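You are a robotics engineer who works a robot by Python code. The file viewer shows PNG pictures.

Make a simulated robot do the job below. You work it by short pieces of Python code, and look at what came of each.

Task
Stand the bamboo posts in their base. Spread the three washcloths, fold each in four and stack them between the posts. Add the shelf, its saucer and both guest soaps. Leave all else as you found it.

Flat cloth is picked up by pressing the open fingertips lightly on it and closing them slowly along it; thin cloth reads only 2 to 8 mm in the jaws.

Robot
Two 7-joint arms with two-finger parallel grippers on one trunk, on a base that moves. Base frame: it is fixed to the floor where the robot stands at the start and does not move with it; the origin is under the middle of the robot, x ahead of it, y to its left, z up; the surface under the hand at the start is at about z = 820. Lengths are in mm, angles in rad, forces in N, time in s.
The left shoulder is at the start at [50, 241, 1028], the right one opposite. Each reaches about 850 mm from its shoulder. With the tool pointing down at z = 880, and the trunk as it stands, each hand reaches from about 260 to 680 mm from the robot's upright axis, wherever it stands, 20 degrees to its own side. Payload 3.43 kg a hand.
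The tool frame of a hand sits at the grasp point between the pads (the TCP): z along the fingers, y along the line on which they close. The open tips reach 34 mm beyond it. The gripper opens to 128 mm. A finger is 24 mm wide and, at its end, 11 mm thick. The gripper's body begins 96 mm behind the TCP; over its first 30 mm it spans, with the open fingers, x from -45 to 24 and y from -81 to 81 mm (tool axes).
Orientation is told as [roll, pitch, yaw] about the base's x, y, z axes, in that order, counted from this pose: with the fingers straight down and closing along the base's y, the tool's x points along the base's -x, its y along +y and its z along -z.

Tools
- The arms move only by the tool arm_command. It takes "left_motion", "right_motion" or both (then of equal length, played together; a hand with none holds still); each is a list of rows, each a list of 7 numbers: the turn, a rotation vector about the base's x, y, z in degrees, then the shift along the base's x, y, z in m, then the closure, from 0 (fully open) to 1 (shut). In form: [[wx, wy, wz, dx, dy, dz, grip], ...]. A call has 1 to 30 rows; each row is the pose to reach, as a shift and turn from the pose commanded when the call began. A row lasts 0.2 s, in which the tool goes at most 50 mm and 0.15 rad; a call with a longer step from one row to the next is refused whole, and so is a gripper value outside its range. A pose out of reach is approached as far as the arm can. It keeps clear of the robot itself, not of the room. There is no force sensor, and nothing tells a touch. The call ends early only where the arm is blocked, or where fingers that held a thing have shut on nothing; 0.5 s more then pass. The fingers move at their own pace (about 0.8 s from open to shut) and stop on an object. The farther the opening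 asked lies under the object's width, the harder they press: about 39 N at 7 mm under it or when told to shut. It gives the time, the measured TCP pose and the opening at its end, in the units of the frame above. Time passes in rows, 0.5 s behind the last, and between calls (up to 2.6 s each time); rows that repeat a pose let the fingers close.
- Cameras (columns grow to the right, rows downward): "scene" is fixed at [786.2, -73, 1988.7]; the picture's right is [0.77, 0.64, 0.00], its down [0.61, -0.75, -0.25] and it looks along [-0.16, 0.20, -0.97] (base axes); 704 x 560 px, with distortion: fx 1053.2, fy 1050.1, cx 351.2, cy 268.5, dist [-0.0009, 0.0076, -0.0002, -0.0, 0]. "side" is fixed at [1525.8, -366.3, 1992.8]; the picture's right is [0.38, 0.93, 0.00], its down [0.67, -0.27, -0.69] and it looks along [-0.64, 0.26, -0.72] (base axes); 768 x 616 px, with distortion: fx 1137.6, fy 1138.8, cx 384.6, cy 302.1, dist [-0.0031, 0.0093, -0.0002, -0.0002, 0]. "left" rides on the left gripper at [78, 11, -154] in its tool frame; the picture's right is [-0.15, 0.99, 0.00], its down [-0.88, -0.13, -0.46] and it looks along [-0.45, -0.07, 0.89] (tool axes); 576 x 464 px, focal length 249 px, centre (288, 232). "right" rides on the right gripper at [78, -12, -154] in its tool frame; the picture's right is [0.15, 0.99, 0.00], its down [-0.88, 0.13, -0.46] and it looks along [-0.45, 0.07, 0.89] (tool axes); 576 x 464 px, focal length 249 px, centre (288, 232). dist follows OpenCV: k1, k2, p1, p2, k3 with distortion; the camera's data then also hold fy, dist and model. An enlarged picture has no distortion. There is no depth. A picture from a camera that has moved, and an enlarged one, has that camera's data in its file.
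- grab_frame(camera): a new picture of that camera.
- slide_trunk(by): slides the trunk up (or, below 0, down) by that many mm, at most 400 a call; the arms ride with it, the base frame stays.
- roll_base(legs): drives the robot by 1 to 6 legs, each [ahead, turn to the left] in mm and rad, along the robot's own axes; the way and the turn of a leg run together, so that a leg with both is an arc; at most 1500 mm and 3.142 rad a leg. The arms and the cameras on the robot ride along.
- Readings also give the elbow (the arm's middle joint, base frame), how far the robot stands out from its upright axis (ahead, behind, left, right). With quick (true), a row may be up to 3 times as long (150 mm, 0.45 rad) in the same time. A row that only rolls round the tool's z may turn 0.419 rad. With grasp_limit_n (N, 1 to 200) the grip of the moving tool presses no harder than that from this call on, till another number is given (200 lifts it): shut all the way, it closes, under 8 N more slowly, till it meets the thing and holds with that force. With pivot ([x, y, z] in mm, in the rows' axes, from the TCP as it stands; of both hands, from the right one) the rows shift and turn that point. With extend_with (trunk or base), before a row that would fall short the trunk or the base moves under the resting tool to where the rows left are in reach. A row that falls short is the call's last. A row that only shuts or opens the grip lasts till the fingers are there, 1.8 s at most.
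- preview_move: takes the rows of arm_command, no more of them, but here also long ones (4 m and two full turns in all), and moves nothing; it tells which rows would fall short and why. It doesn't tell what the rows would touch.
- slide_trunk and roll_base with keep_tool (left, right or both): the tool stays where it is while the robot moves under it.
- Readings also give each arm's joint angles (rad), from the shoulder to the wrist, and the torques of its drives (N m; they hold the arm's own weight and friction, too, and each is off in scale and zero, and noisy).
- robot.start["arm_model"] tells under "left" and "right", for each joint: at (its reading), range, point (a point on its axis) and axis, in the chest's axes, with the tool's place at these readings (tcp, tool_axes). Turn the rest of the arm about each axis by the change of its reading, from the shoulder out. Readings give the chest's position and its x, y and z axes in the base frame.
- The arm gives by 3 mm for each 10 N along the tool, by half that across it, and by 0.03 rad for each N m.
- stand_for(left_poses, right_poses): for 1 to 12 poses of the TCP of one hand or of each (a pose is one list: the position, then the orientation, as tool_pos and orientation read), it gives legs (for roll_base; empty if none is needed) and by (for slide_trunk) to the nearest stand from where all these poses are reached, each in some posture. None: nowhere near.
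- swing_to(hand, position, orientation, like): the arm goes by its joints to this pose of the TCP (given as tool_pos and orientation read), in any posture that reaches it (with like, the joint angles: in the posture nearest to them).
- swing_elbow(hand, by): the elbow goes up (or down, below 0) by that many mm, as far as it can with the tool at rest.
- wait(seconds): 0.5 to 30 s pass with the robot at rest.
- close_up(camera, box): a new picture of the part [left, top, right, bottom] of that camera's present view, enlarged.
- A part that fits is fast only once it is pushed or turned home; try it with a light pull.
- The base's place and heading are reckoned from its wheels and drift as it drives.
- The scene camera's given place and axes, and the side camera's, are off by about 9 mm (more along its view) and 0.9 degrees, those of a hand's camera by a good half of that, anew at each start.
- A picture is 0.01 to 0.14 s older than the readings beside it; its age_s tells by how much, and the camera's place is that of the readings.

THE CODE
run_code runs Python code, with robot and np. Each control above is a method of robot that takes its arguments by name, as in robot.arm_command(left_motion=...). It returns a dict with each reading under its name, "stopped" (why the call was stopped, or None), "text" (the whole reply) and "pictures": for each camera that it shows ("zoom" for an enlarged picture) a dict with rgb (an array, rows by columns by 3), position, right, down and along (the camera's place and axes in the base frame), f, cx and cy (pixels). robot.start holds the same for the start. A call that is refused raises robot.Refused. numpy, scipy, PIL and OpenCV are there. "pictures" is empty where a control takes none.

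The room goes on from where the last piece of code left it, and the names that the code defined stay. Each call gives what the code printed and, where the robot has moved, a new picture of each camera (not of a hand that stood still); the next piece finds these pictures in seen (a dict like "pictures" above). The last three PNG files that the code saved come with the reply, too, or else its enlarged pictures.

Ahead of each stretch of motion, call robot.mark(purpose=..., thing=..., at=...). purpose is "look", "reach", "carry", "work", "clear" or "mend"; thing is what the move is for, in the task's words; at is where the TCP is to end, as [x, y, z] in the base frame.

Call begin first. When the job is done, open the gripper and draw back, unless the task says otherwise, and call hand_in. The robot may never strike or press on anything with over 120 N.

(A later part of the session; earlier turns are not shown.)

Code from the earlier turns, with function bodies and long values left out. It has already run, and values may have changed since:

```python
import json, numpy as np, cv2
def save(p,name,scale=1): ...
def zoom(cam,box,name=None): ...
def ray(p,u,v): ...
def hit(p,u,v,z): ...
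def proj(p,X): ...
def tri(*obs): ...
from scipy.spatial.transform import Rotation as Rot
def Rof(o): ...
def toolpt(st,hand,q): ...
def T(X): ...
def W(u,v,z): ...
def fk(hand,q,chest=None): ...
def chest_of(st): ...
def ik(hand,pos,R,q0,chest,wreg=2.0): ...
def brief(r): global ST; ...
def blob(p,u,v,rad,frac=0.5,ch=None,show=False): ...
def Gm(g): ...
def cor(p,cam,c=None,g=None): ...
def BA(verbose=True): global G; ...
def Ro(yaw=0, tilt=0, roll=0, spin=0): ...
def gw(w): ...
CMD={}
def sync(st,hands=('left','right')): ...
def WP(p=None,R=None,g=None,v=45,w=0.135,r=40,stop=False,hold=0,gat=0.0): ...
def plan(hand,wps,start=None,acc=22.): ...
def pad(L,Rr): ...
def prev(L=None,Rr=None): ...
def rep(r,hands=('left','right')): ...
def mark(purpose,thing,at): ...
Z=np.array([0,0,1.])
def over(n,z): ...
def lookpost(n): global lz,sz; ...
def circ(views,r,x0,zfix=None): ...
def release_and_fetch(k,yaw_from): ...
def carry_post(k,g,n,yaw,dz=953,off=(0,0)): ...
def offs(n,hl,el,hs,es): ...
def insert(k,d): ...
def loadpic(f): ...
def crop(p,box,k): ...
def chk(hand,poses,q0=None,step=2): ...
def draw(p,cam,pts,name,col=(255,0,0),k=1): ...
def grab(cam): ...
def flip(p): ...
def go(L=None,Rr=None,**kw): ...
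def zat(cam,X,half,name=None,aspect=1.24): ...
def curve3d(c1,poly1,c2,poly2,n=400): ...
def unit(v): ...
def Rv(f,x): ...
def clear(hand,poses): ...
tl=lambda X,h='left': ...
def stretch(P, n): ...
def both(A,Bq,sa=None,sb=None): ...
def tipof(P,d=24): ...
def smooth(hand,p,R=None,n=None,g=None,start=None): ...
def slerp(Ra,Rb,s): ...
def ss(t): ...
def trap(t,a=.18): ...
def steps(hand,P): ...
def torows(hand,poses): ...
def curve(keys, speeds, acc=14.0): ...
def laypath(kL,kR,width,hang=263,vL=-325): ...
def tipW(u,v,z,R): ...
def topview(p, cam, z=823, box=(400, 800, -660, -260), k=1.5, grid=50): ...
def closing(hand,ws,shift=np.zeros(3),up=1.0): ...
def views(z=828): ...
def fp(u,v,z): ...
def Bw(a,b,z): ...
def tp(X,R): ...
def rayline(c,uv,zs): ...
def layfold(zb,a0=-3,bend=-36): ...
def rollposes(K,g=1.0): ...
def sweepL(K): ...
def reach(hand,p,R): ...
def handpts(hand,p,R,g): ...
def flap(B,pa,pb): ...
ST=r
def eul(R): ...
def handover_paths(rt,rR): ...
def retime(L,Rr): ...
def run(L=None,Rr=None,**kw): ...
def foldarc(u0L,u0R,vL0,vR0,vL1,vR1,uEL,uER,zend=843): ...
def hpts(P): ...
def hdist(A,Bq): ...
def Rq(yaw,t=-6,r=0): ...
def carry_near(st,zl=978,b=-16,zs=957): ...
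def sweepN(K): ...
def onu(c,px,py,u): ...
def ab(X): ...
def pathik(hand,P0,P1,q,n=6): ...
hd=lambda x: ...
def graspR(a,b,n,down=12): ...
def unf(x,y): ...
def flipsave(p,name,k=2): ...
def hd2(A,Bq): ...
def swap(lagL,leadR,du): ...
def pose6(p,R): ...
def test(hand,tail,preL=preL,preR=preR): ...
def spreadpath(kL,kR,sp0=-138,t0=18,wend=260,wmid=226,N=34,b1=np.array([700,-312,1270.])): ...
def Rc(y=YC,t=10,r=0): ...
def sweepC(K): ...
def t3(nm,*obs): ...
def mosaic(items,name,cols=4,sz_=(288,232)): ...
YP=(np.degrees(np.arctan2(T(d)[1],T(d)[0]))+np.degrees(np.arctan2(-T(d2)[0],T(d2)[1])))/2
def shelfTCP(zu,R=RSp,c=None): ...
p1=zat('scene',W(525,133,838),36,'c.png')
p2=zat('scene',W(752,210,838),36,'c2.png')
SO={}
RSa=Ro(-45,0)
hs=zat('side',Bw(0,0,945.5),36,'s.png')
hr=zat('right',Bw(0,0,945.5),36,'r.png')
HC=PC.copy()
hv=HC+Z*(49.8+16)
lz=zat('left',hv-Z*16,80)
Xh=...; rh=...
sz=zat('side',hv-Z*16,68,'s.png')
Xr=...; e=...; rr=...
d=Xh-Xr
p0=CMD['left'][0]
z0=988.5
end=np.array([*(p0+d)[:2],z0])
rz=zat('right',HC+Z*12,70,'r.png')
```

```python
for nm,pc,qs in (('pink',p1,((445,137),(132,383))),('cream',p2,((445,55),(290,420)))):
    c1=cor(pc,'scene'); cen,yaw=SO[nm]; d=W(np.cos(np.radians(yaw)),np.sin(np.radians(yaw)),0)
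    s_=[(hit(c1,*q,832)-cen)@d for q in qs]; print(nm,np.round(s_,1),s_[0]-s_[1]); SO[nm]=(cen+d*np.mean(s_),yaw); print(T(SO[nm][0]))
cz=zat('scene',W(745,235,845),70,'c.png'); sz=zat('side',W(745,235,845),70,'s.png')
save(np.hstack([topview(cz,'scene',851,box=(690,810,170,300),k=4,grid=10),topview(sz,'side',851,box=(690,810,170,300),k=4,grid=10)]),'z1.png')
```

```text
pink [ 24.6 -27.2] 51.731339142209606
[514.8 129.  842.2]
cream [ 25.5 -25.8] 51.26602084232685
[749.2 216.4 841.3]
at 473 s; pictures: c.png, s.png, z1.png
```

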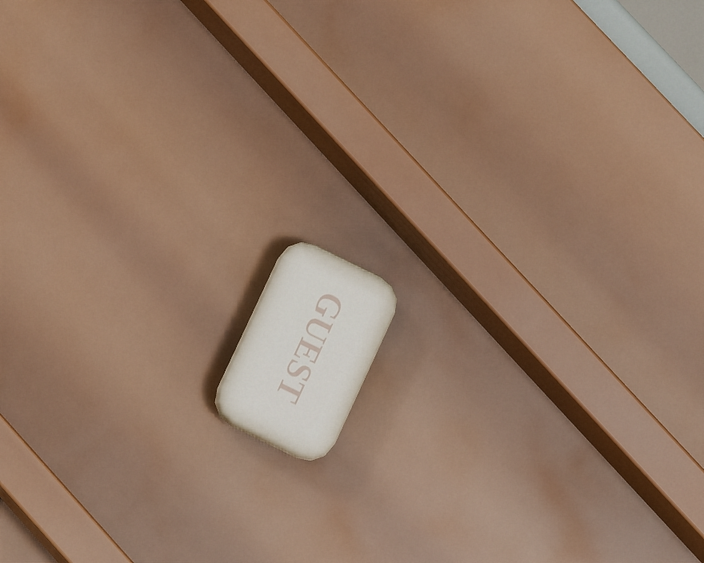

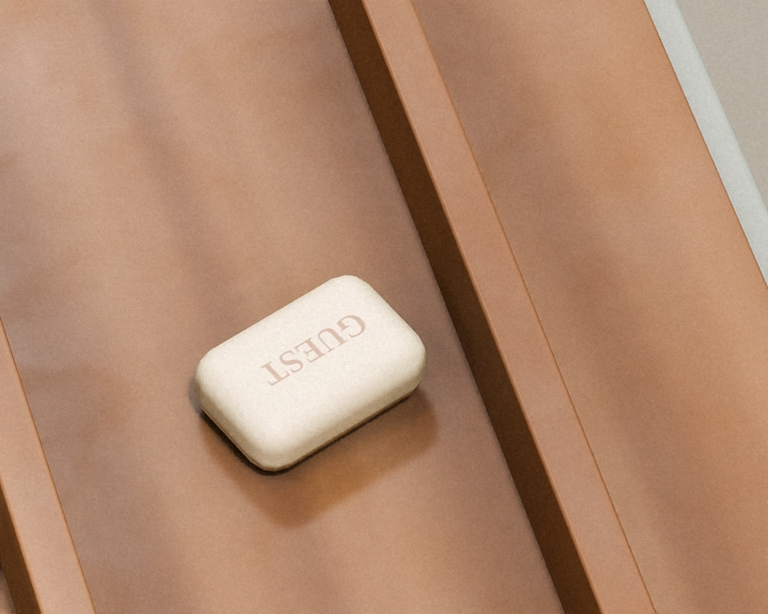

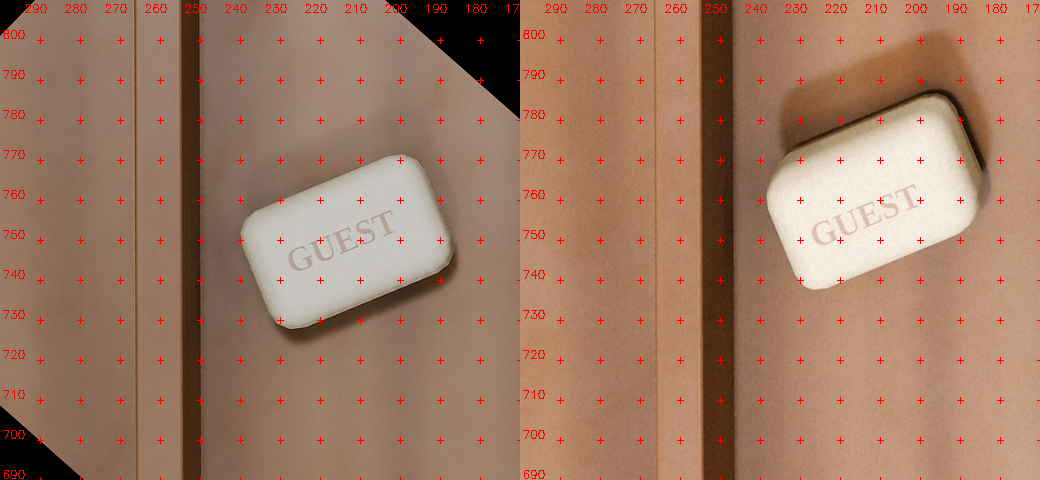

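```python
cen,yaw=SO['cream']; RC1=Ro(yaw-180,0,roll=6); tc=tp(np.array([*cen[:2],828.5]),RC1)+RC1[:,2]*0
tc=tc+ (np.array([*cen[:2],832.]) - (tc+RC1[:,2]*30.5))*np.array([1,1,0])
print(T(tc),reach('left',tc,RC1),reach('left',tc+Z*120,RC1))
p0=CMD['left'][0]+Z*2.6
Oq=[(p0,RSa,gw(126))]+plan('left',[WP(p0+Z*48,RSa,gw(126),v=18,r=25),WP(W(690,90,1010),Ro(-60,0,roll=8),gw(48),v=45,r=80,gat=.3),WP(tc-RC1[:,2]*55,RC1,r=30,v=30),WP(tc,RC1,v=14)],start=(p0,RSa,gw(126)))
print([(int(T(p)[1]),int(T(p)[2])) for p,_,_ in Oq]); chk('left',Oq); pv=prev(Oq,None); assert 'every row' in pv['text']
mark('clear','saucer',p0+Z*48)
run(Oq[:1],None,quiet=True)
mark('reach','guest soap',tc)
run(Oq[1:],None)
lz=zat('left',cen,70,'l.png'); rz=zat('right',HC+Z*12,80,'r.png')
```

```text
[746.3 215.2 862.3] 585.2035810013699 591.3591683881218
[(-172, 985), (-172, 999), (-171, 1016), (-160, 1030), (-127, 1029), (-84, 1025), (-41, 1021), (0, 1018), (42, 1012), (80, 1002), (106, 991), (130, 977), (153, 962), (175, 945), (196, 928), (208, 912), (212, 899), (214, 886), (214, 873), (215, 862)]
left ik worst 0.0 q [1.5, 0.82, -1.55, 0.72, 1.53, -1.42, -1.27] elbow [ 426.8  159.5 1112.4]
20 rows: every row is in reach
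t 478.2 left uvz [746.  215.4 862.1] err [-0.2  0.2 -0.2] [0.1 0.1 0.1] w 48.0 q [1.5, 0.82, -1.53, 0.72, 1.52, -1.43, -1.27] elb [ 427.1  159.  1110. ] tq [12.34, -0.22, 3.82, 0.41, 0.05, -0.07, -0.03]
at 478 s; pictures: scene, left, side, l.png, r.png
```

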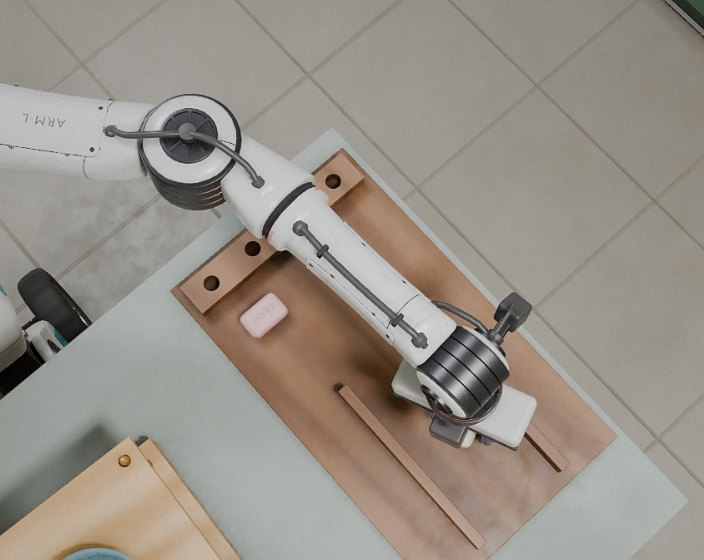

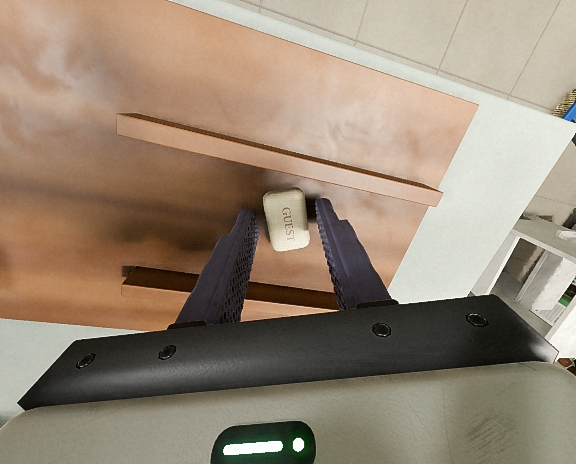

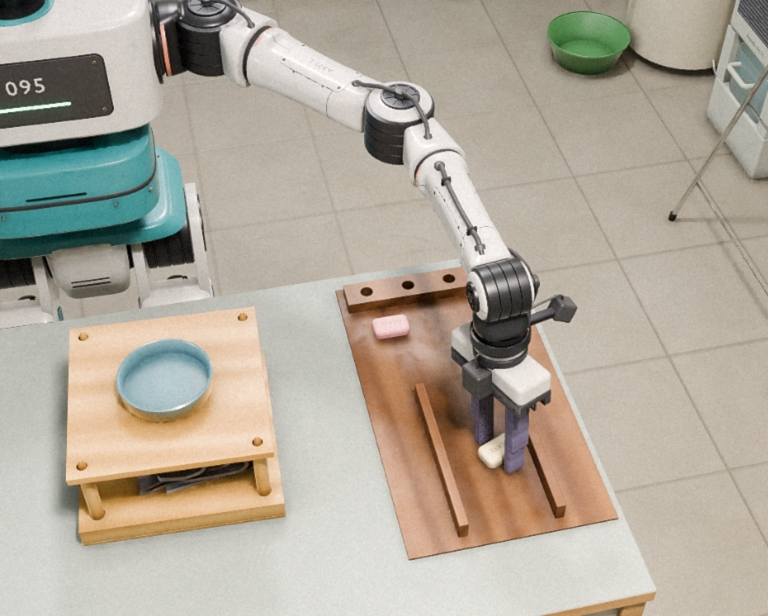

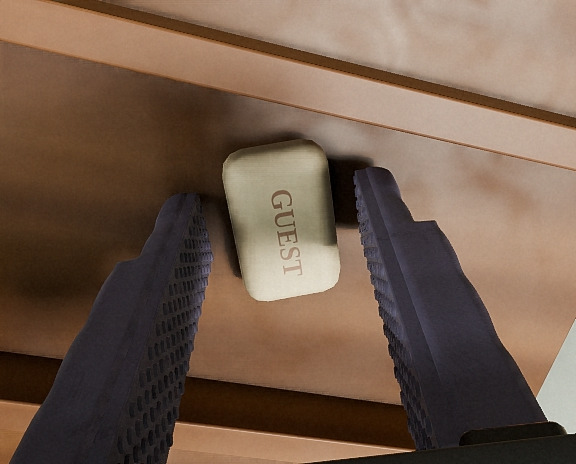

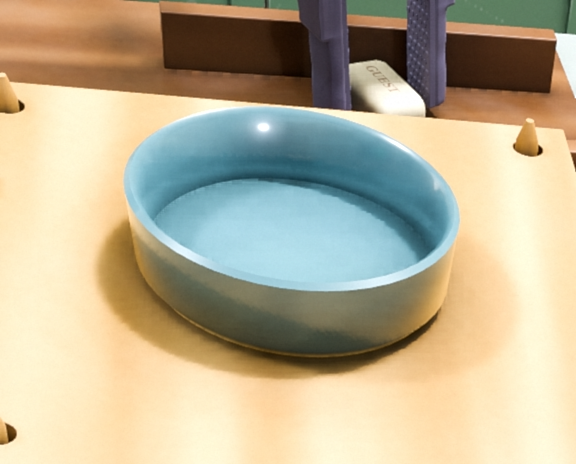

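```python
r=run([(tc,RC1,gw(36)),(tc,RC1,1.0)],None,grasp_limit_n=12)
assert 27<r['left_gripper_width']<35
SCn=Xh.copy(); ua=W(np.cos(np.radians(YP)),np.sin(np.radians(YP)),0)
RC2=Ro(-90+YP,0,roll=5); sc=SCn+ua*17; sc[2]=952+9.5+0.6
pc=sc-RC2[:,2]*30.5; print(T(pc))
A=plan('left',[WP(tc-RC1[:,2]*70,RC1,v=18,r=45),WP(W(705,90,1040),Ro(-76,0,roll=6),v=32,r=70),WP(pc+Z*52,RC2,v=36,r=28),WP(pc+Z*10,RC2,v=14,r=4),WP(pc,RC2,v=6)],acc=11)
print([(int(T(p)[1]),int(T(p)[2])) for p,_,_ in A])
mark('carry','guest soap',pc)
go(A,None)
lz=zat('left',sc,70,'l.png'); rz=zat('right',sc,70,'r.png')
```

```text
t 479.7 left uvz [746.6 215.5 861.8] err [ 0.3  0.3 -0.5] [0.  0.3 0.1] w 32.5 q [1.5, 0.82, -1.53, 0.7, 1.52, -1.43, -1.27] elb [ 428.3  158.2 1110. ] tq [13.43, 0.32, 3.97, 0.25, -0.08, -0.02, -0.01]
[ 669.2 -173.7  992.5]
[(214, 873), (213, 891), (211, 909), (205, 925), (194, 944), (173, 966), (150, 986), (126, 1006), (99, 1022), (69, 1034), (34, 1040), (-1, 1041), (-36, 1042), (-72, 1042), (-107, 1043), (-140, 1043), (-163, 1042), (-172, 1031), (-173, 1017), (-173, 1004), (-173, 998), (-173, 992)]
22 rows: every row is in reach
t 484.5 left uvz [ 669.3 -173.6  991.6] err [ 0.   0.2 -0.9] [-0.   0.3 -0.1] w 32.4 q [1.74, 0.48, -1.51, 1.48, 1.64, -1.68, -0.6] elb [ 479.8   71.3 1177. ] tq [13.23, -0.05, 6.21, -0.04, -0.23, 0.0, 0.05]
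at 484 s; pictures: scene, left, side, l.png, r.png
```

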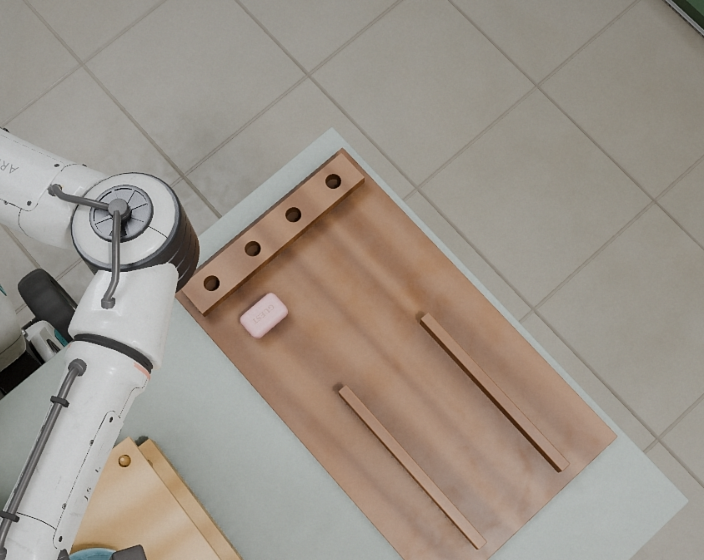

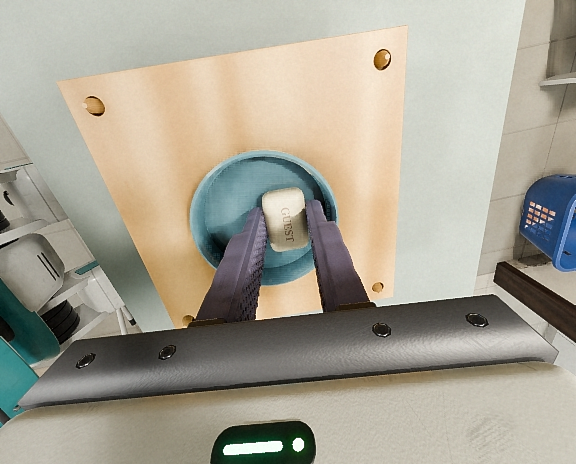

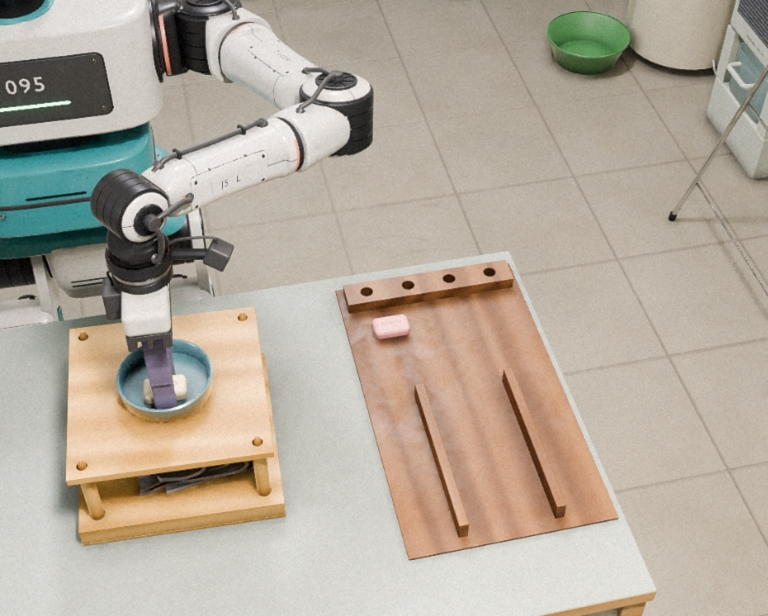

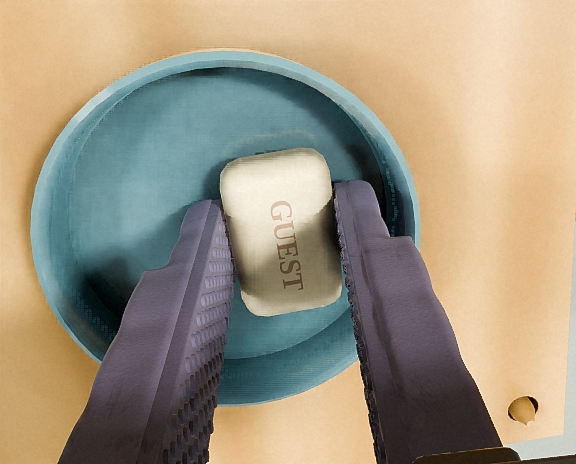

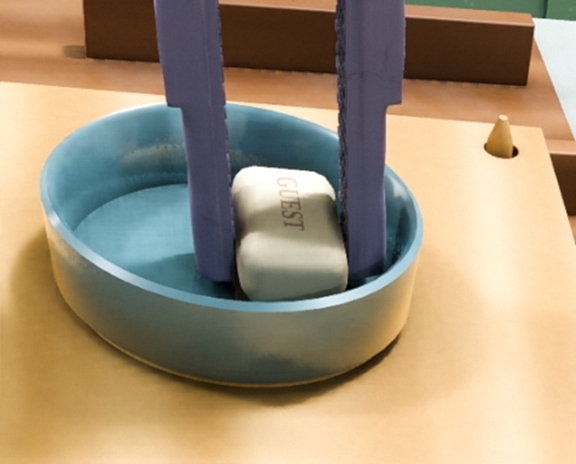

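```python
import inspect
print(CMD['left'], pc, T(CMD['left'][0]), SO, SCn, ua, YP)
```

```text
(array([ 633. , -278.1,  992.5]), array([[ 0.2,  1. ,  0.1],
       [ 1. , -0.2, -0. ],
       [ 0. ,  0.1, -1. ]]), 1.0) [ 633.  -278.1  992.5] [ 669.2 -173.7  992.5] {'pink': (array([528.7,  45.4, 842.2]), np.float64(89.89992754839439)), 'cream': (array([774.1,  94.4, 841.3]), np.float64(112.30402991527045))} [ 619.  -275.1  945.8] [ 1.  -0.2  0. ] -2.7302624956083013
at 484 s; pictures: none, as the robot has not moved
```

```python
z1=zat('scene',W(655,-173,960),110,'a1.png')
z2=zat('right',W(655,-173,960),110,'a2.png')
z3=zat('scene',SO['pink'][0],130,'a3.png')
print(CMD['left'][1].round(3), T(SO['pink'][0]))
print(ST['left_joint angles'])
```

```text
[[ 0.2  1.   0.1]
 [ 1.  -0.2 -0. ]
 [ 0.   0.1 -1. ]] [514.8 129.  842.2]
[1.744, 0.483, -1.506, 1.478, 1.642, -1.679, -0.6]
at 484 s; pictures: a1.png, a2.png, a3.png
```

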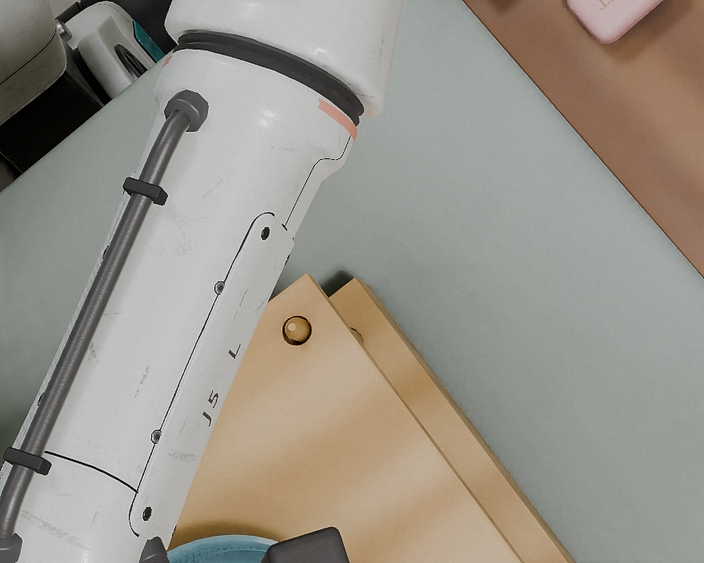

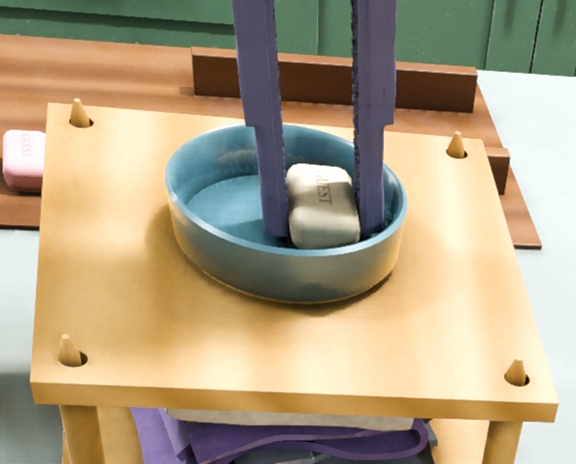

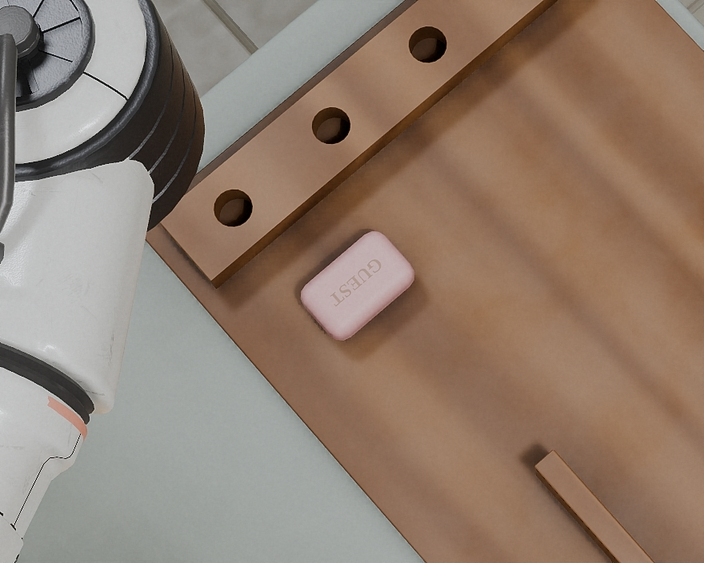

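```python
p,R,g=CMD['left']
RP=Ro(0,0)
pp_=tipW(518.8,129.0,828,RP)
up=p-R[:,2]*55
above=pp_+Z*45
P=plan('left',[WP(up,R,gw(38.5),v=30,r=20),WP(W(560,20,1050),None,gw(66),gat=0.3,r=60),WP(above+Z*40,RP,gw(66),r=30),WP(above,RP,gw(66),v=30)],start=(p,R,gw(38.5)))
# turn spread over the transit
Rm=Rot.from_rotvec(Rot.from_matrix(RP@R.T).as_rotvec()*0.6).as_matrix()@R
P=plan('left',[WP(up,R,gw(38.5),v=30,r=20),WP(W(570,10,1045),Rm,gw(66),gat=0.3,r=60),WP(above+Z*30,RP,gw(66),r=25),WP(above,RP,gw(66),v=30)],start=(p,R,gw(38.5)))
for q in P: print(T(q[0]),round(128*(1-q[2]),1))
chk('left',P); prev(P)
```

```text
[ 667.8 -173.7 1009.1] 38.5
[ 664.3 -171.7 1038.2] 38.5
[ 655.1 -155.4 1047. ] 38.5
[ 642.2 -130.2 1046.7] 38.5
[ 629.2 -105.  1046.4] 66.0
[ 616.2  -79.8 1046.1] 66.0
[ 603.2  -54.6 1045.8] 66.0
[ 590.4  -29.5 1044.8] 66.0
[ 578.5   -5.6 1040.1] 66.0
[ 566.7   19.2 1030. ] 66.0
[ 554.9   45.2 1012.7] 66.0
[544.3  69.8 990.7] 66.0
[533.7  94.3 968.5] 66.0
[523.6 117.9 946. ] 66.0
[519.1 128.3 921.7] 66.0
[518.8 129.  907. ] 66.0
left ik worst 0.0 q [1.69, 1.5, -1.65, 1.98, 1.6, -1.61, 0.51] elbow [ 246.8  256.5 1131.1]
16 rows: every row is in reach
at 484 s; pictures: scene, side
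```

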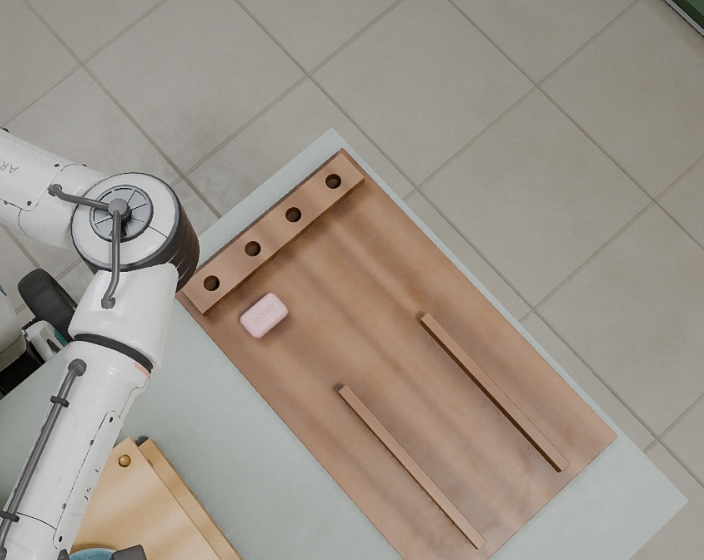

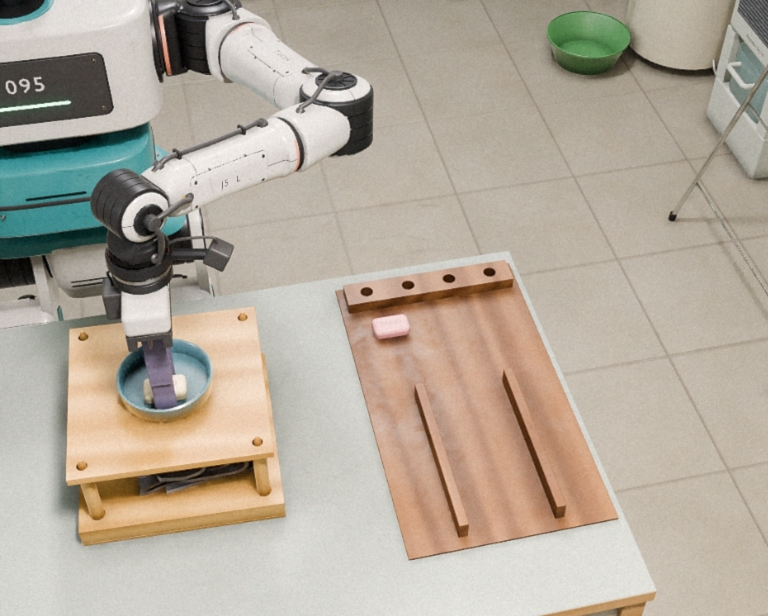

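```python
mark('clear','cream guest soap',up)
run([(p,R,gw(38.5))],None)
mark('reach','pink guest soap',pp_)
r=run(P,None)
z1=zat('right',W(655,-173,960),90,'a1.png')
z2=zat('left',SO['pink'][0],70,'a2.png')
z3=zat('side',SO['pink'][0],80,'a3.png')
```

```text
t 485.0 left uvz [ 669.3 -173.4  991.6] err [ 0.1  0.4 -0.9] [-0.   0.3 -0.1] w 38.4 q [1.74, 0.48, -1.51, 1.48, 1.64, -1.68, -0.6] elb [ 479.8   71.3 1177. ] tq [13.45, -0.92, 6.03, -0.43, -0.13, -0.09, 0.0]
t 488.7 left uvz [518.7 129.2 906.1] err [-0.1  0.2 -0.9] [-0.1  0.1  0.2] w 66.4 q [1.63, 1.5, -1.58, 1.98, 1.6, -1.61, 0.5] elb [ 247.3  256.6 1130. ] tq [6.21, -0.5, 5.79, 0.59, -0.14, -0.03, 0.02]
at 489 s; pictures: scene, left, side, a1.png, a2.png, a3.png
```

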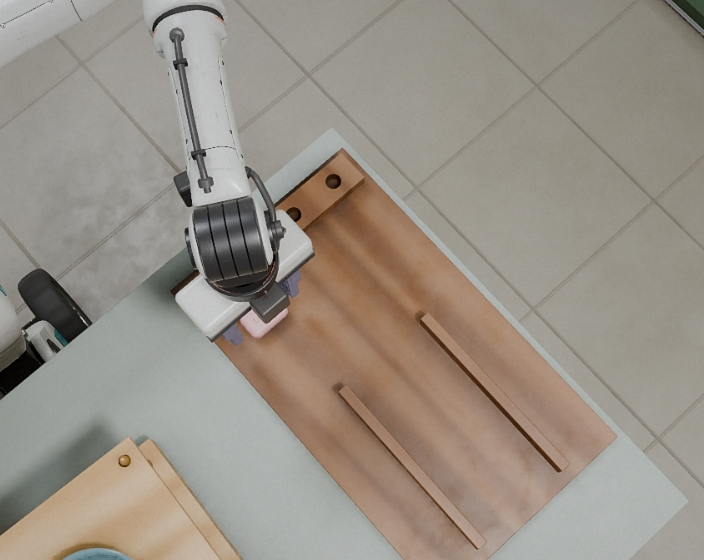

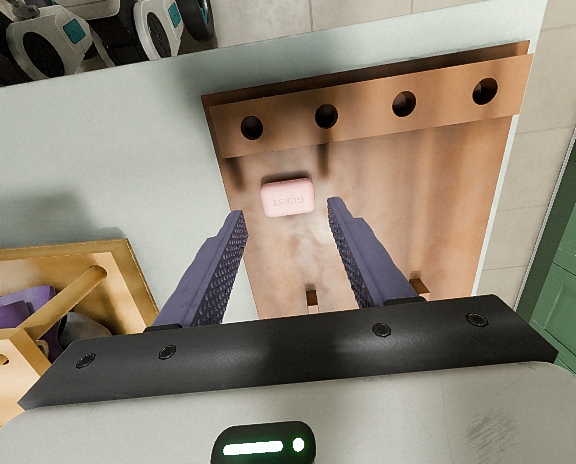

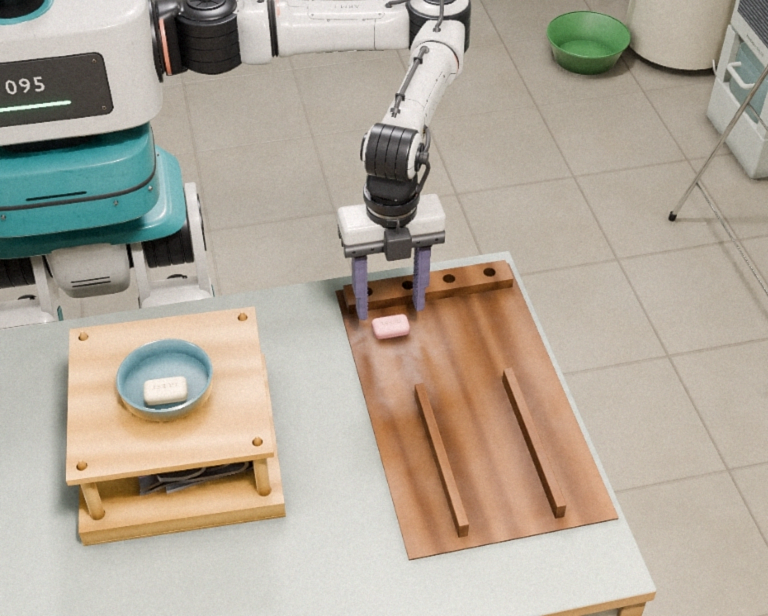

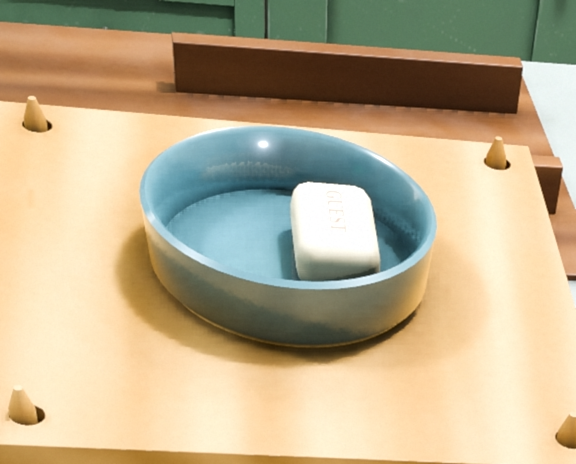

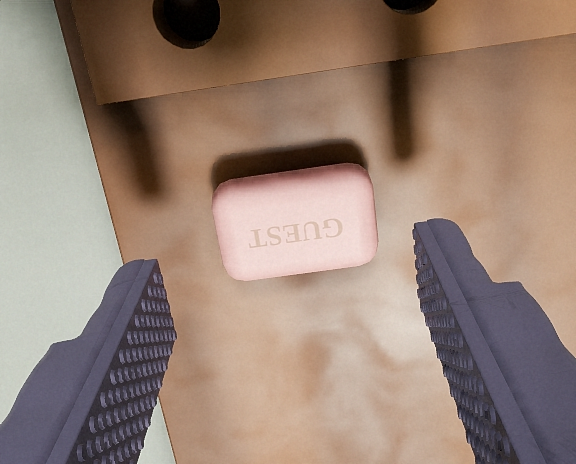

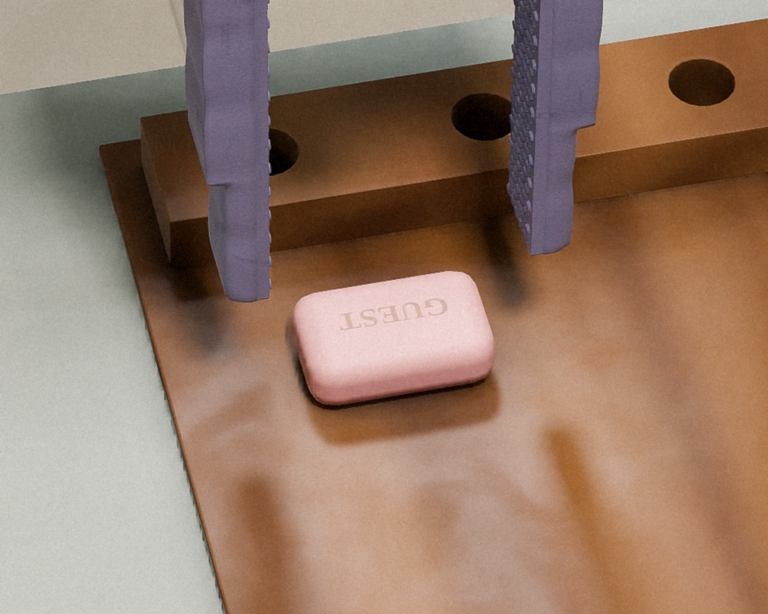

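```python
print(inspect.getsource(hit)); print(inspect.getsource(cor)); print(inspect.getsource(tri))
c2=cor(z2,'left'); c3=cor(z3,'side'); c1=cor(z1,'right')
for px in [(213,215),(377,215),(290,172),(303,273),(296,232)]:
    for z in (838,842):
        print(px,z,T(hit(c2,px,z)))
print('cream')
for px in [(292,183),(366,187),(296,255),(378,255),(335,217)]:
    print(px,T(hit(c1,px,969)))
z4=zat('side',W(655,-173,960),75,'a1.png')
```

```text
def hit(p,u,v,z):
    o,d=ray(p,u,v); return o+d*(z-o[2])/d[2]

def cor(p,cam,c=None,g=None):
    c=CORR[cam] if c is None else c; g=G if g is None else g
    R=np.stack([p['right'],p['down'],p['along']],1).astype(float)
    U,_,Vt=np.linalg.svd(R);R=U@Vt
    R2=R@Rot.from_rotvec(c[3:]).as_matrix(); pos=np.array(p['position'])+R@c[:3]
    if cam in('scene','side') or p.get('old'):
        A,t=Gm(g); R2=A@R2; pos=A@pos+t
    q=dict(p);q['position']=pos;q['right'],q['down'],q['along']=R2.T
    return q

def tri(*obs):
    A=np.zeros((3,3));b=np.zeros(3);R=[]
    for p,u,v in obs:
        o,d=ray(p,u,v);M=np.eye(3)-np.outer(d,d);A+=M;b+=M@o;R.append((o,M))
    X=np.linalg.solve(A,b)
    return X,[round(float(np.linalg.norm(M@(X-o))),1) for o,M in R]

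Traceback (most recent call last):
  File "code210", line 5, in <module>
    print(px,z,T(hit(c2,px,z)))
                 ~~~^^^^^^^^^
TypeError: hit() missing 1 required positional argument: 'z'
at 489 s; pictures: none, as the robot has not moved
```

```python
for px in [(213,215),(377,215),(290,172),(303,273),(296,232)]:
    for z in (838,842):
        print(px,z,T(hit(c2,*px,z)))
print(T(tri((c2,296,232),(c3,394,313))[0]))
print('cream')
for px in [(292,183),(366,187),(296,255),(378,255),(335,217)]:
    print(px,T(hit(c1,*px,969)))
z4=zat('side',W(655,-173,960),75,'a1.png')
```

```text
(213, 215) 838 [507.4 106.2 838. ]
(213, 215) 842 [506.2 106.8 842. ]
(377, 215) 838 [514.3 155.6 838. ]
(377, 215) 842 [513.  155.3 842. ]
(290, 172) 838 [497.6 131.3 838. ]
(290, 172) 842 [496.5 131.5 842. ]
(303, 273) 838 [530.  130.7 838. ]
(303, 273) 842 [528.4 130.9 842. ]
(296, 232) 838 [516.3 130.4 838. ]
(296, 232) 842 [514.9 130.6 842. ]
[515.2 130.6 841.3]
cream
(292, 183) [ 657.3 -155.3  969. ]
(366, 187) [ 686.2 -155.4  969. ]
(296, 255) [ 652.9 -205.1  969. ]
(378, 255) [ 683.9 -202.9  969. ]
(335, 217) [ 671.  -178.1  969. ]
at 489 s; pictures: a1.png
```

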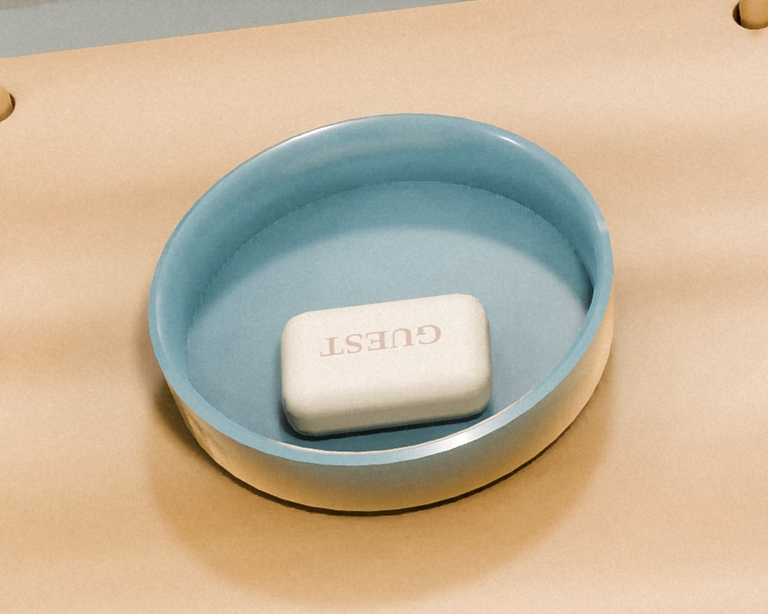

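```python
pp_=tipW(519.0,130.2,828.5,RP)
mark('reach','pink guest soap',pp_)
P=plan('left',[WP(pp_,RP,gw(66),v=25)])
r=run(P+[(pp_,RP,gw(56)),(pp_,RP,1.0)],None,grasp_limit_n=12)
z2=zat('left',SO['pink'][0],60,'a2.png')
z3=zat('side',SO['pink'][0],70,'a3.png')
```

```text
t 491.4 left uvz [518.7 130.2 861.3] err [-0.3  0.  -1.2] [-0.1  0.1  0.1] w 49.4 q [1.54, 1.5, -1.64, 1.98, 1.53, -1.48, 0.5] elb [ 247.3  256.6 1125. ] tq [6.36, 0.18, 5.93, 0.53, -0.07, -0.12, 0.02]
at 491 s; pictures: scene, left, side, a2.png, a3.png
```

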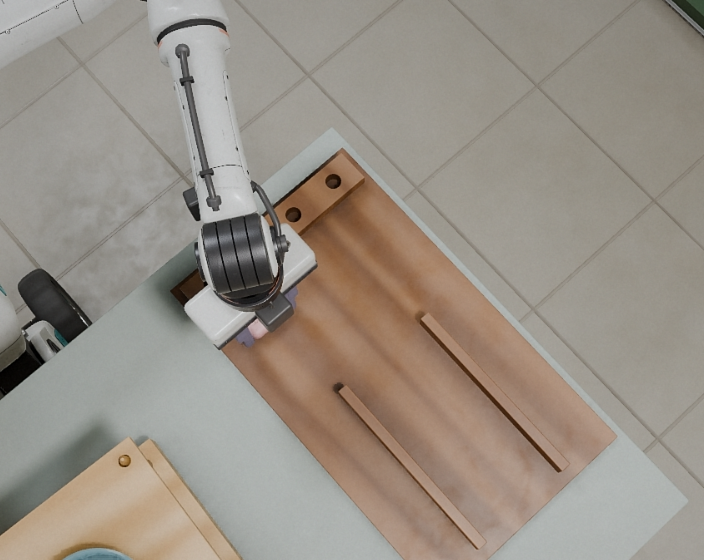

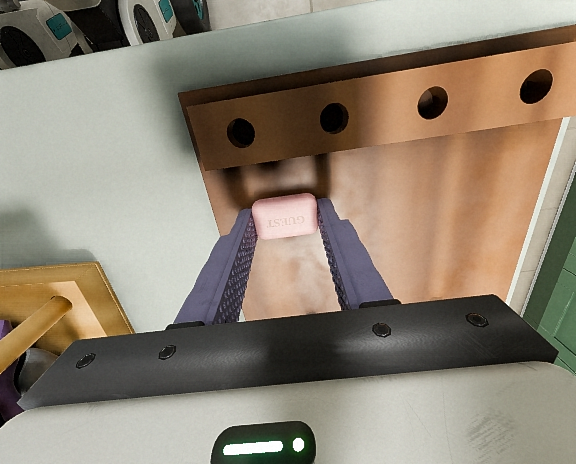

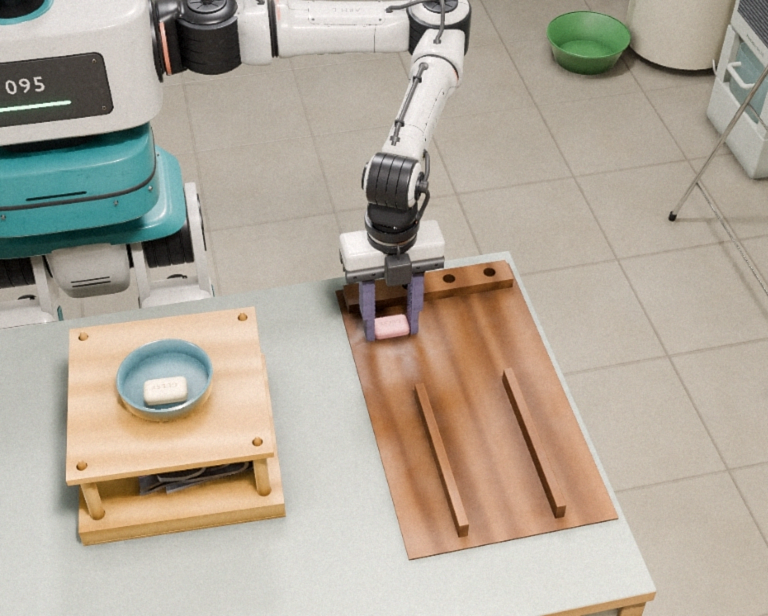

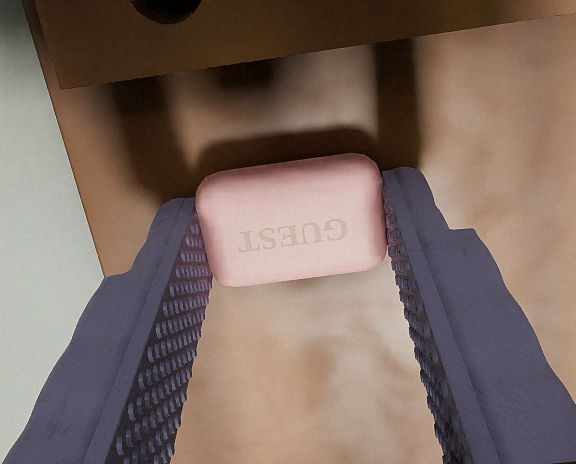

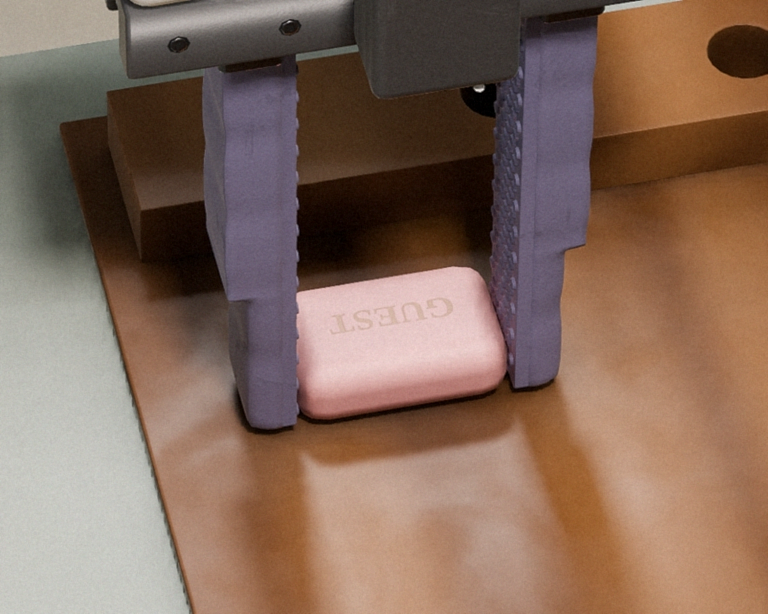

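```python
RS=Ro(YP,0)
ps=np.r_[(SCn+ua*(-15.0))[:2],992.3]
print(T(ps))
p,R,g=CMD['left']
P=plan('left',[WP(p+Z*50,R,1.0,v=30,r=30),WP(W(560,40,1045),R,1.0,r=60),WP(ps+Z*55,RS,1.0,r=25),WP(ps+Z*24,RS,1.0,v=22)])
for q in P: print(T(q[0]))
chk('left',P); pv=prev(P)
```

```text
[ 639.9 -172.3  992.3]
[519.  130.2 878.2]
[520.3 127.4 906.3]
[526.8 113.1 937.6]
[537.4  89.7 972. ]
[ 548.1   66.  1006. ]
[ 561.1   35.2 1032.5]
[ 576.1   -2.8 1044.8]
[ 591.2  -42.9 1045.9]
[ 606.3  -83.  1046.3]
[ 621.4 -123.1 1046.8]
[ 634.7 -158.5 1045.8]
[ 639.7 -171.7 1029.9]
[ 639.9 -172.3 1016.3]
left ik worst 0.0 q [1.79, 0.49, -1.5, 1.49, 1.76, -1.76, 1.0] elbow [ 476.6   72.5 1191.3]
13 rows: every row is in reach
at 491 s; pictures: scene, side
```

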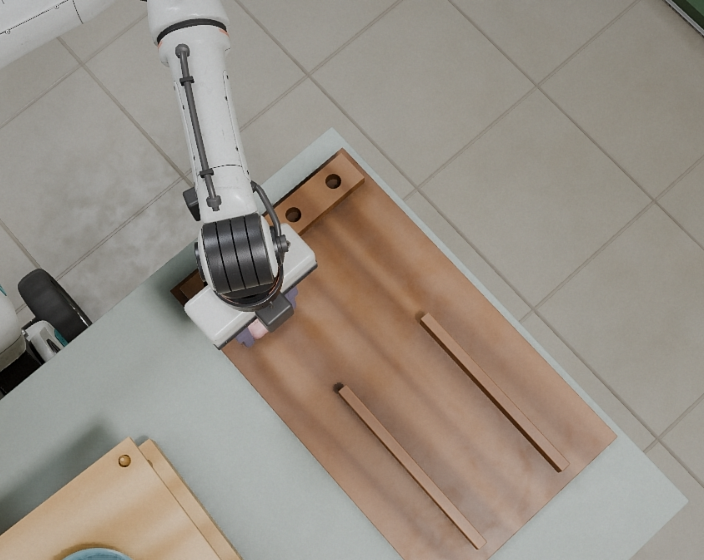

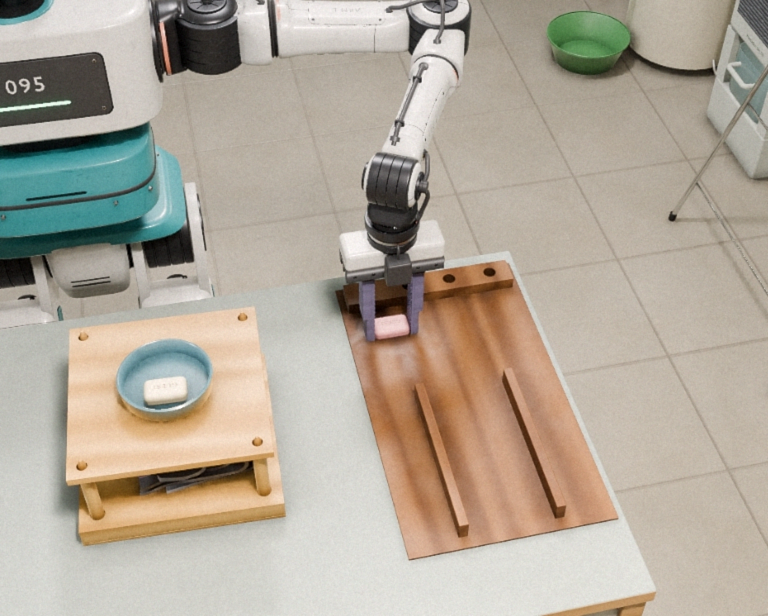

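```python
mark('carry','pink guest soap',ps)
r=run(P,None)
z1=zat('right',W(655,-173,965),80,'a1.png')
z2=zat('left',W(645,-173,960),75,'a2.png')
z3=zat('side',W(655,-173,965),75,'a3.png')
```

```text
t 494.5 left uvz [ 639.7 -172.9 1015. ] err [-0.3 -0.5 -1.3] [-0.  -0.1  0.1] w 49.3 q [1.82, 0.49, -1.53, 1.5, 1.78, -1.74, 1.0] elb [ 475.3   73.6 1196. ] tq [12.85, 0.04, 6.03, -0.52, -0.14, -0.02, 0.06]
at 494 s; pictures: scene, left, side, a1.png, a2.png, a3.png
```

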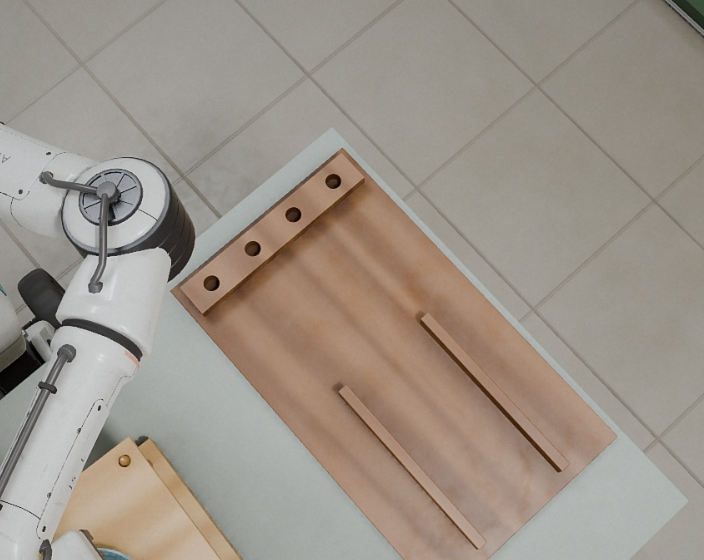

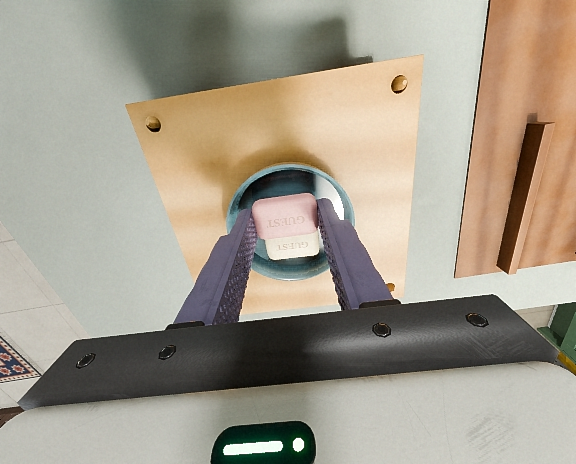

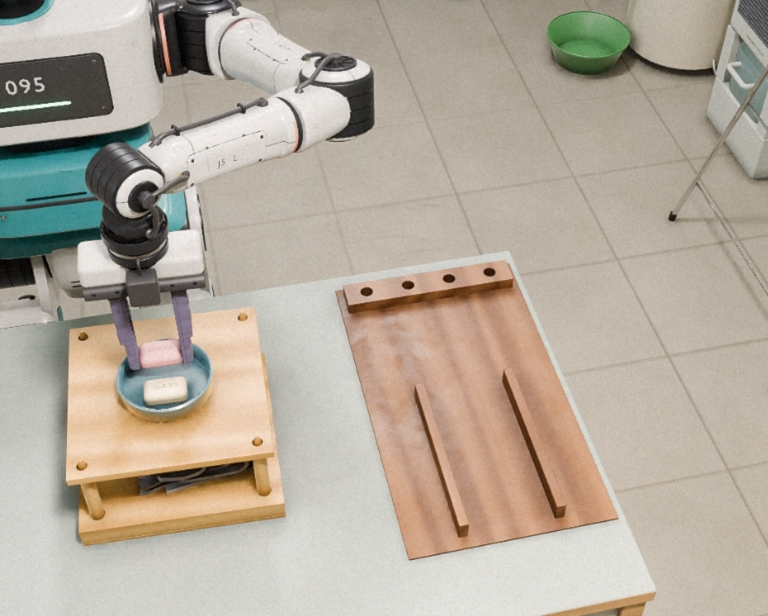

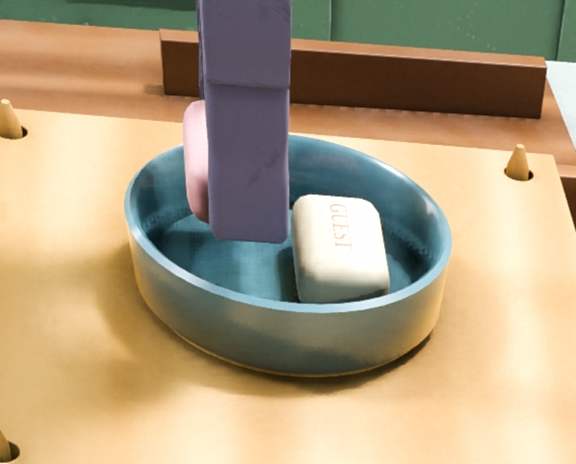

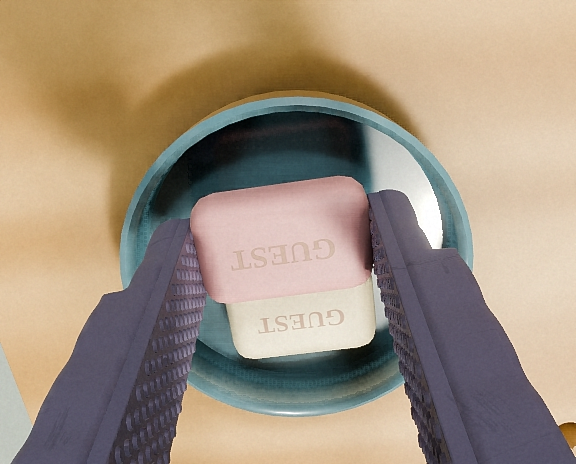

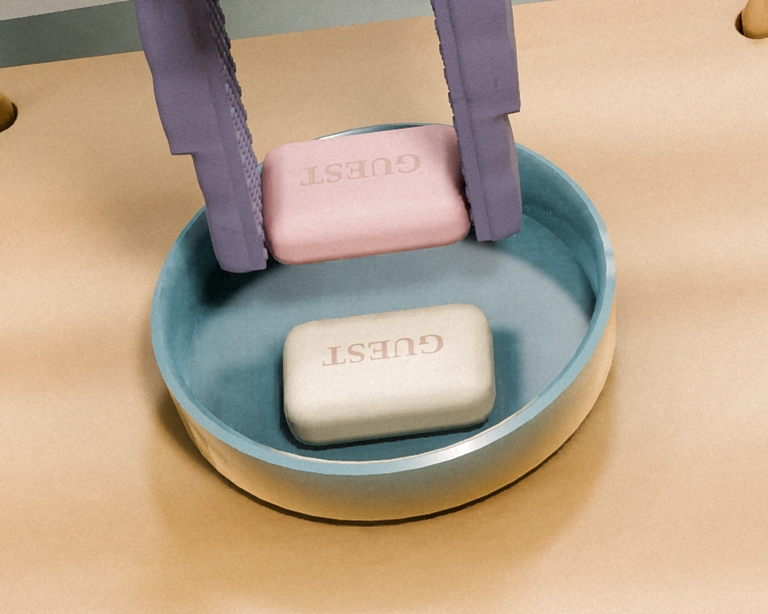

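```python
c2=cor(z2,'left'); c3=cor(z3,'side'); c1=cor(z1,'right')
pts=np.array([T(hit(c2,*px,970)) for px in [(121,262),(150,172),(220,112),(297,96),(380,114),(445,172),(473,255),(300,416),(230,405),(370,400)]])
A=np.c_[2*pts[:,:2],np.ones(len(pts))]; s=np.linalg.lstsq(A,(pts[:,:2]**2).sum(1),rcond=None)[0]; print('rim',s[:2],np.sqrt(s[2]+s[0]**2+s[1]**2))
print('cream text',T(tri((c2,302,322),(c3,383,350))[0]),T(tri((c1,340,226),(c3,383,350))[0]))
print('pink text',T(tri((c2,283,255),(c3,360,170))[0]))
```

```text
rim [ 655.2 -172.7] 55.666392058290675
cream text [ 672.7 -174.2  970. ] [ 671.7 -174.2  969.1]
pink text [ 636.6 -173.2  995.3]
at 494 s; pictures: none, as the robot has not moved
```

```python
ps=ps+W(0.0,0.4,0)
mark('carry','pink guest soap',ps)
P=plan('left',[WP(ps,RS,1.0,v=10)])
r=run(P,None)
z1=zat('right',W(655,-173,965),80,'a1.png')
z2=zat('left',W(645,-173,960),75,'a2.png')
z3=zat('side',W(655,-173,965),75,'a3.png')
```

```text
t 495.4 left uvz [ 639.6 -171.7  991.4] err [-0.3  0.3 -0.9] [-0.  -0.2  0.1] w 49.3 q [1.78, 0.51, -1.54, 1.53, 1.74, -1.7, 1.01] elb [ 475.7   77.7 1184. ] tq [12.9, -0.14, 6.01, -0.47, -0.09, -0.05, 0.01]
at 495 s; pictures: scene, left, side, a1.png, a2.png, a3.png
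```

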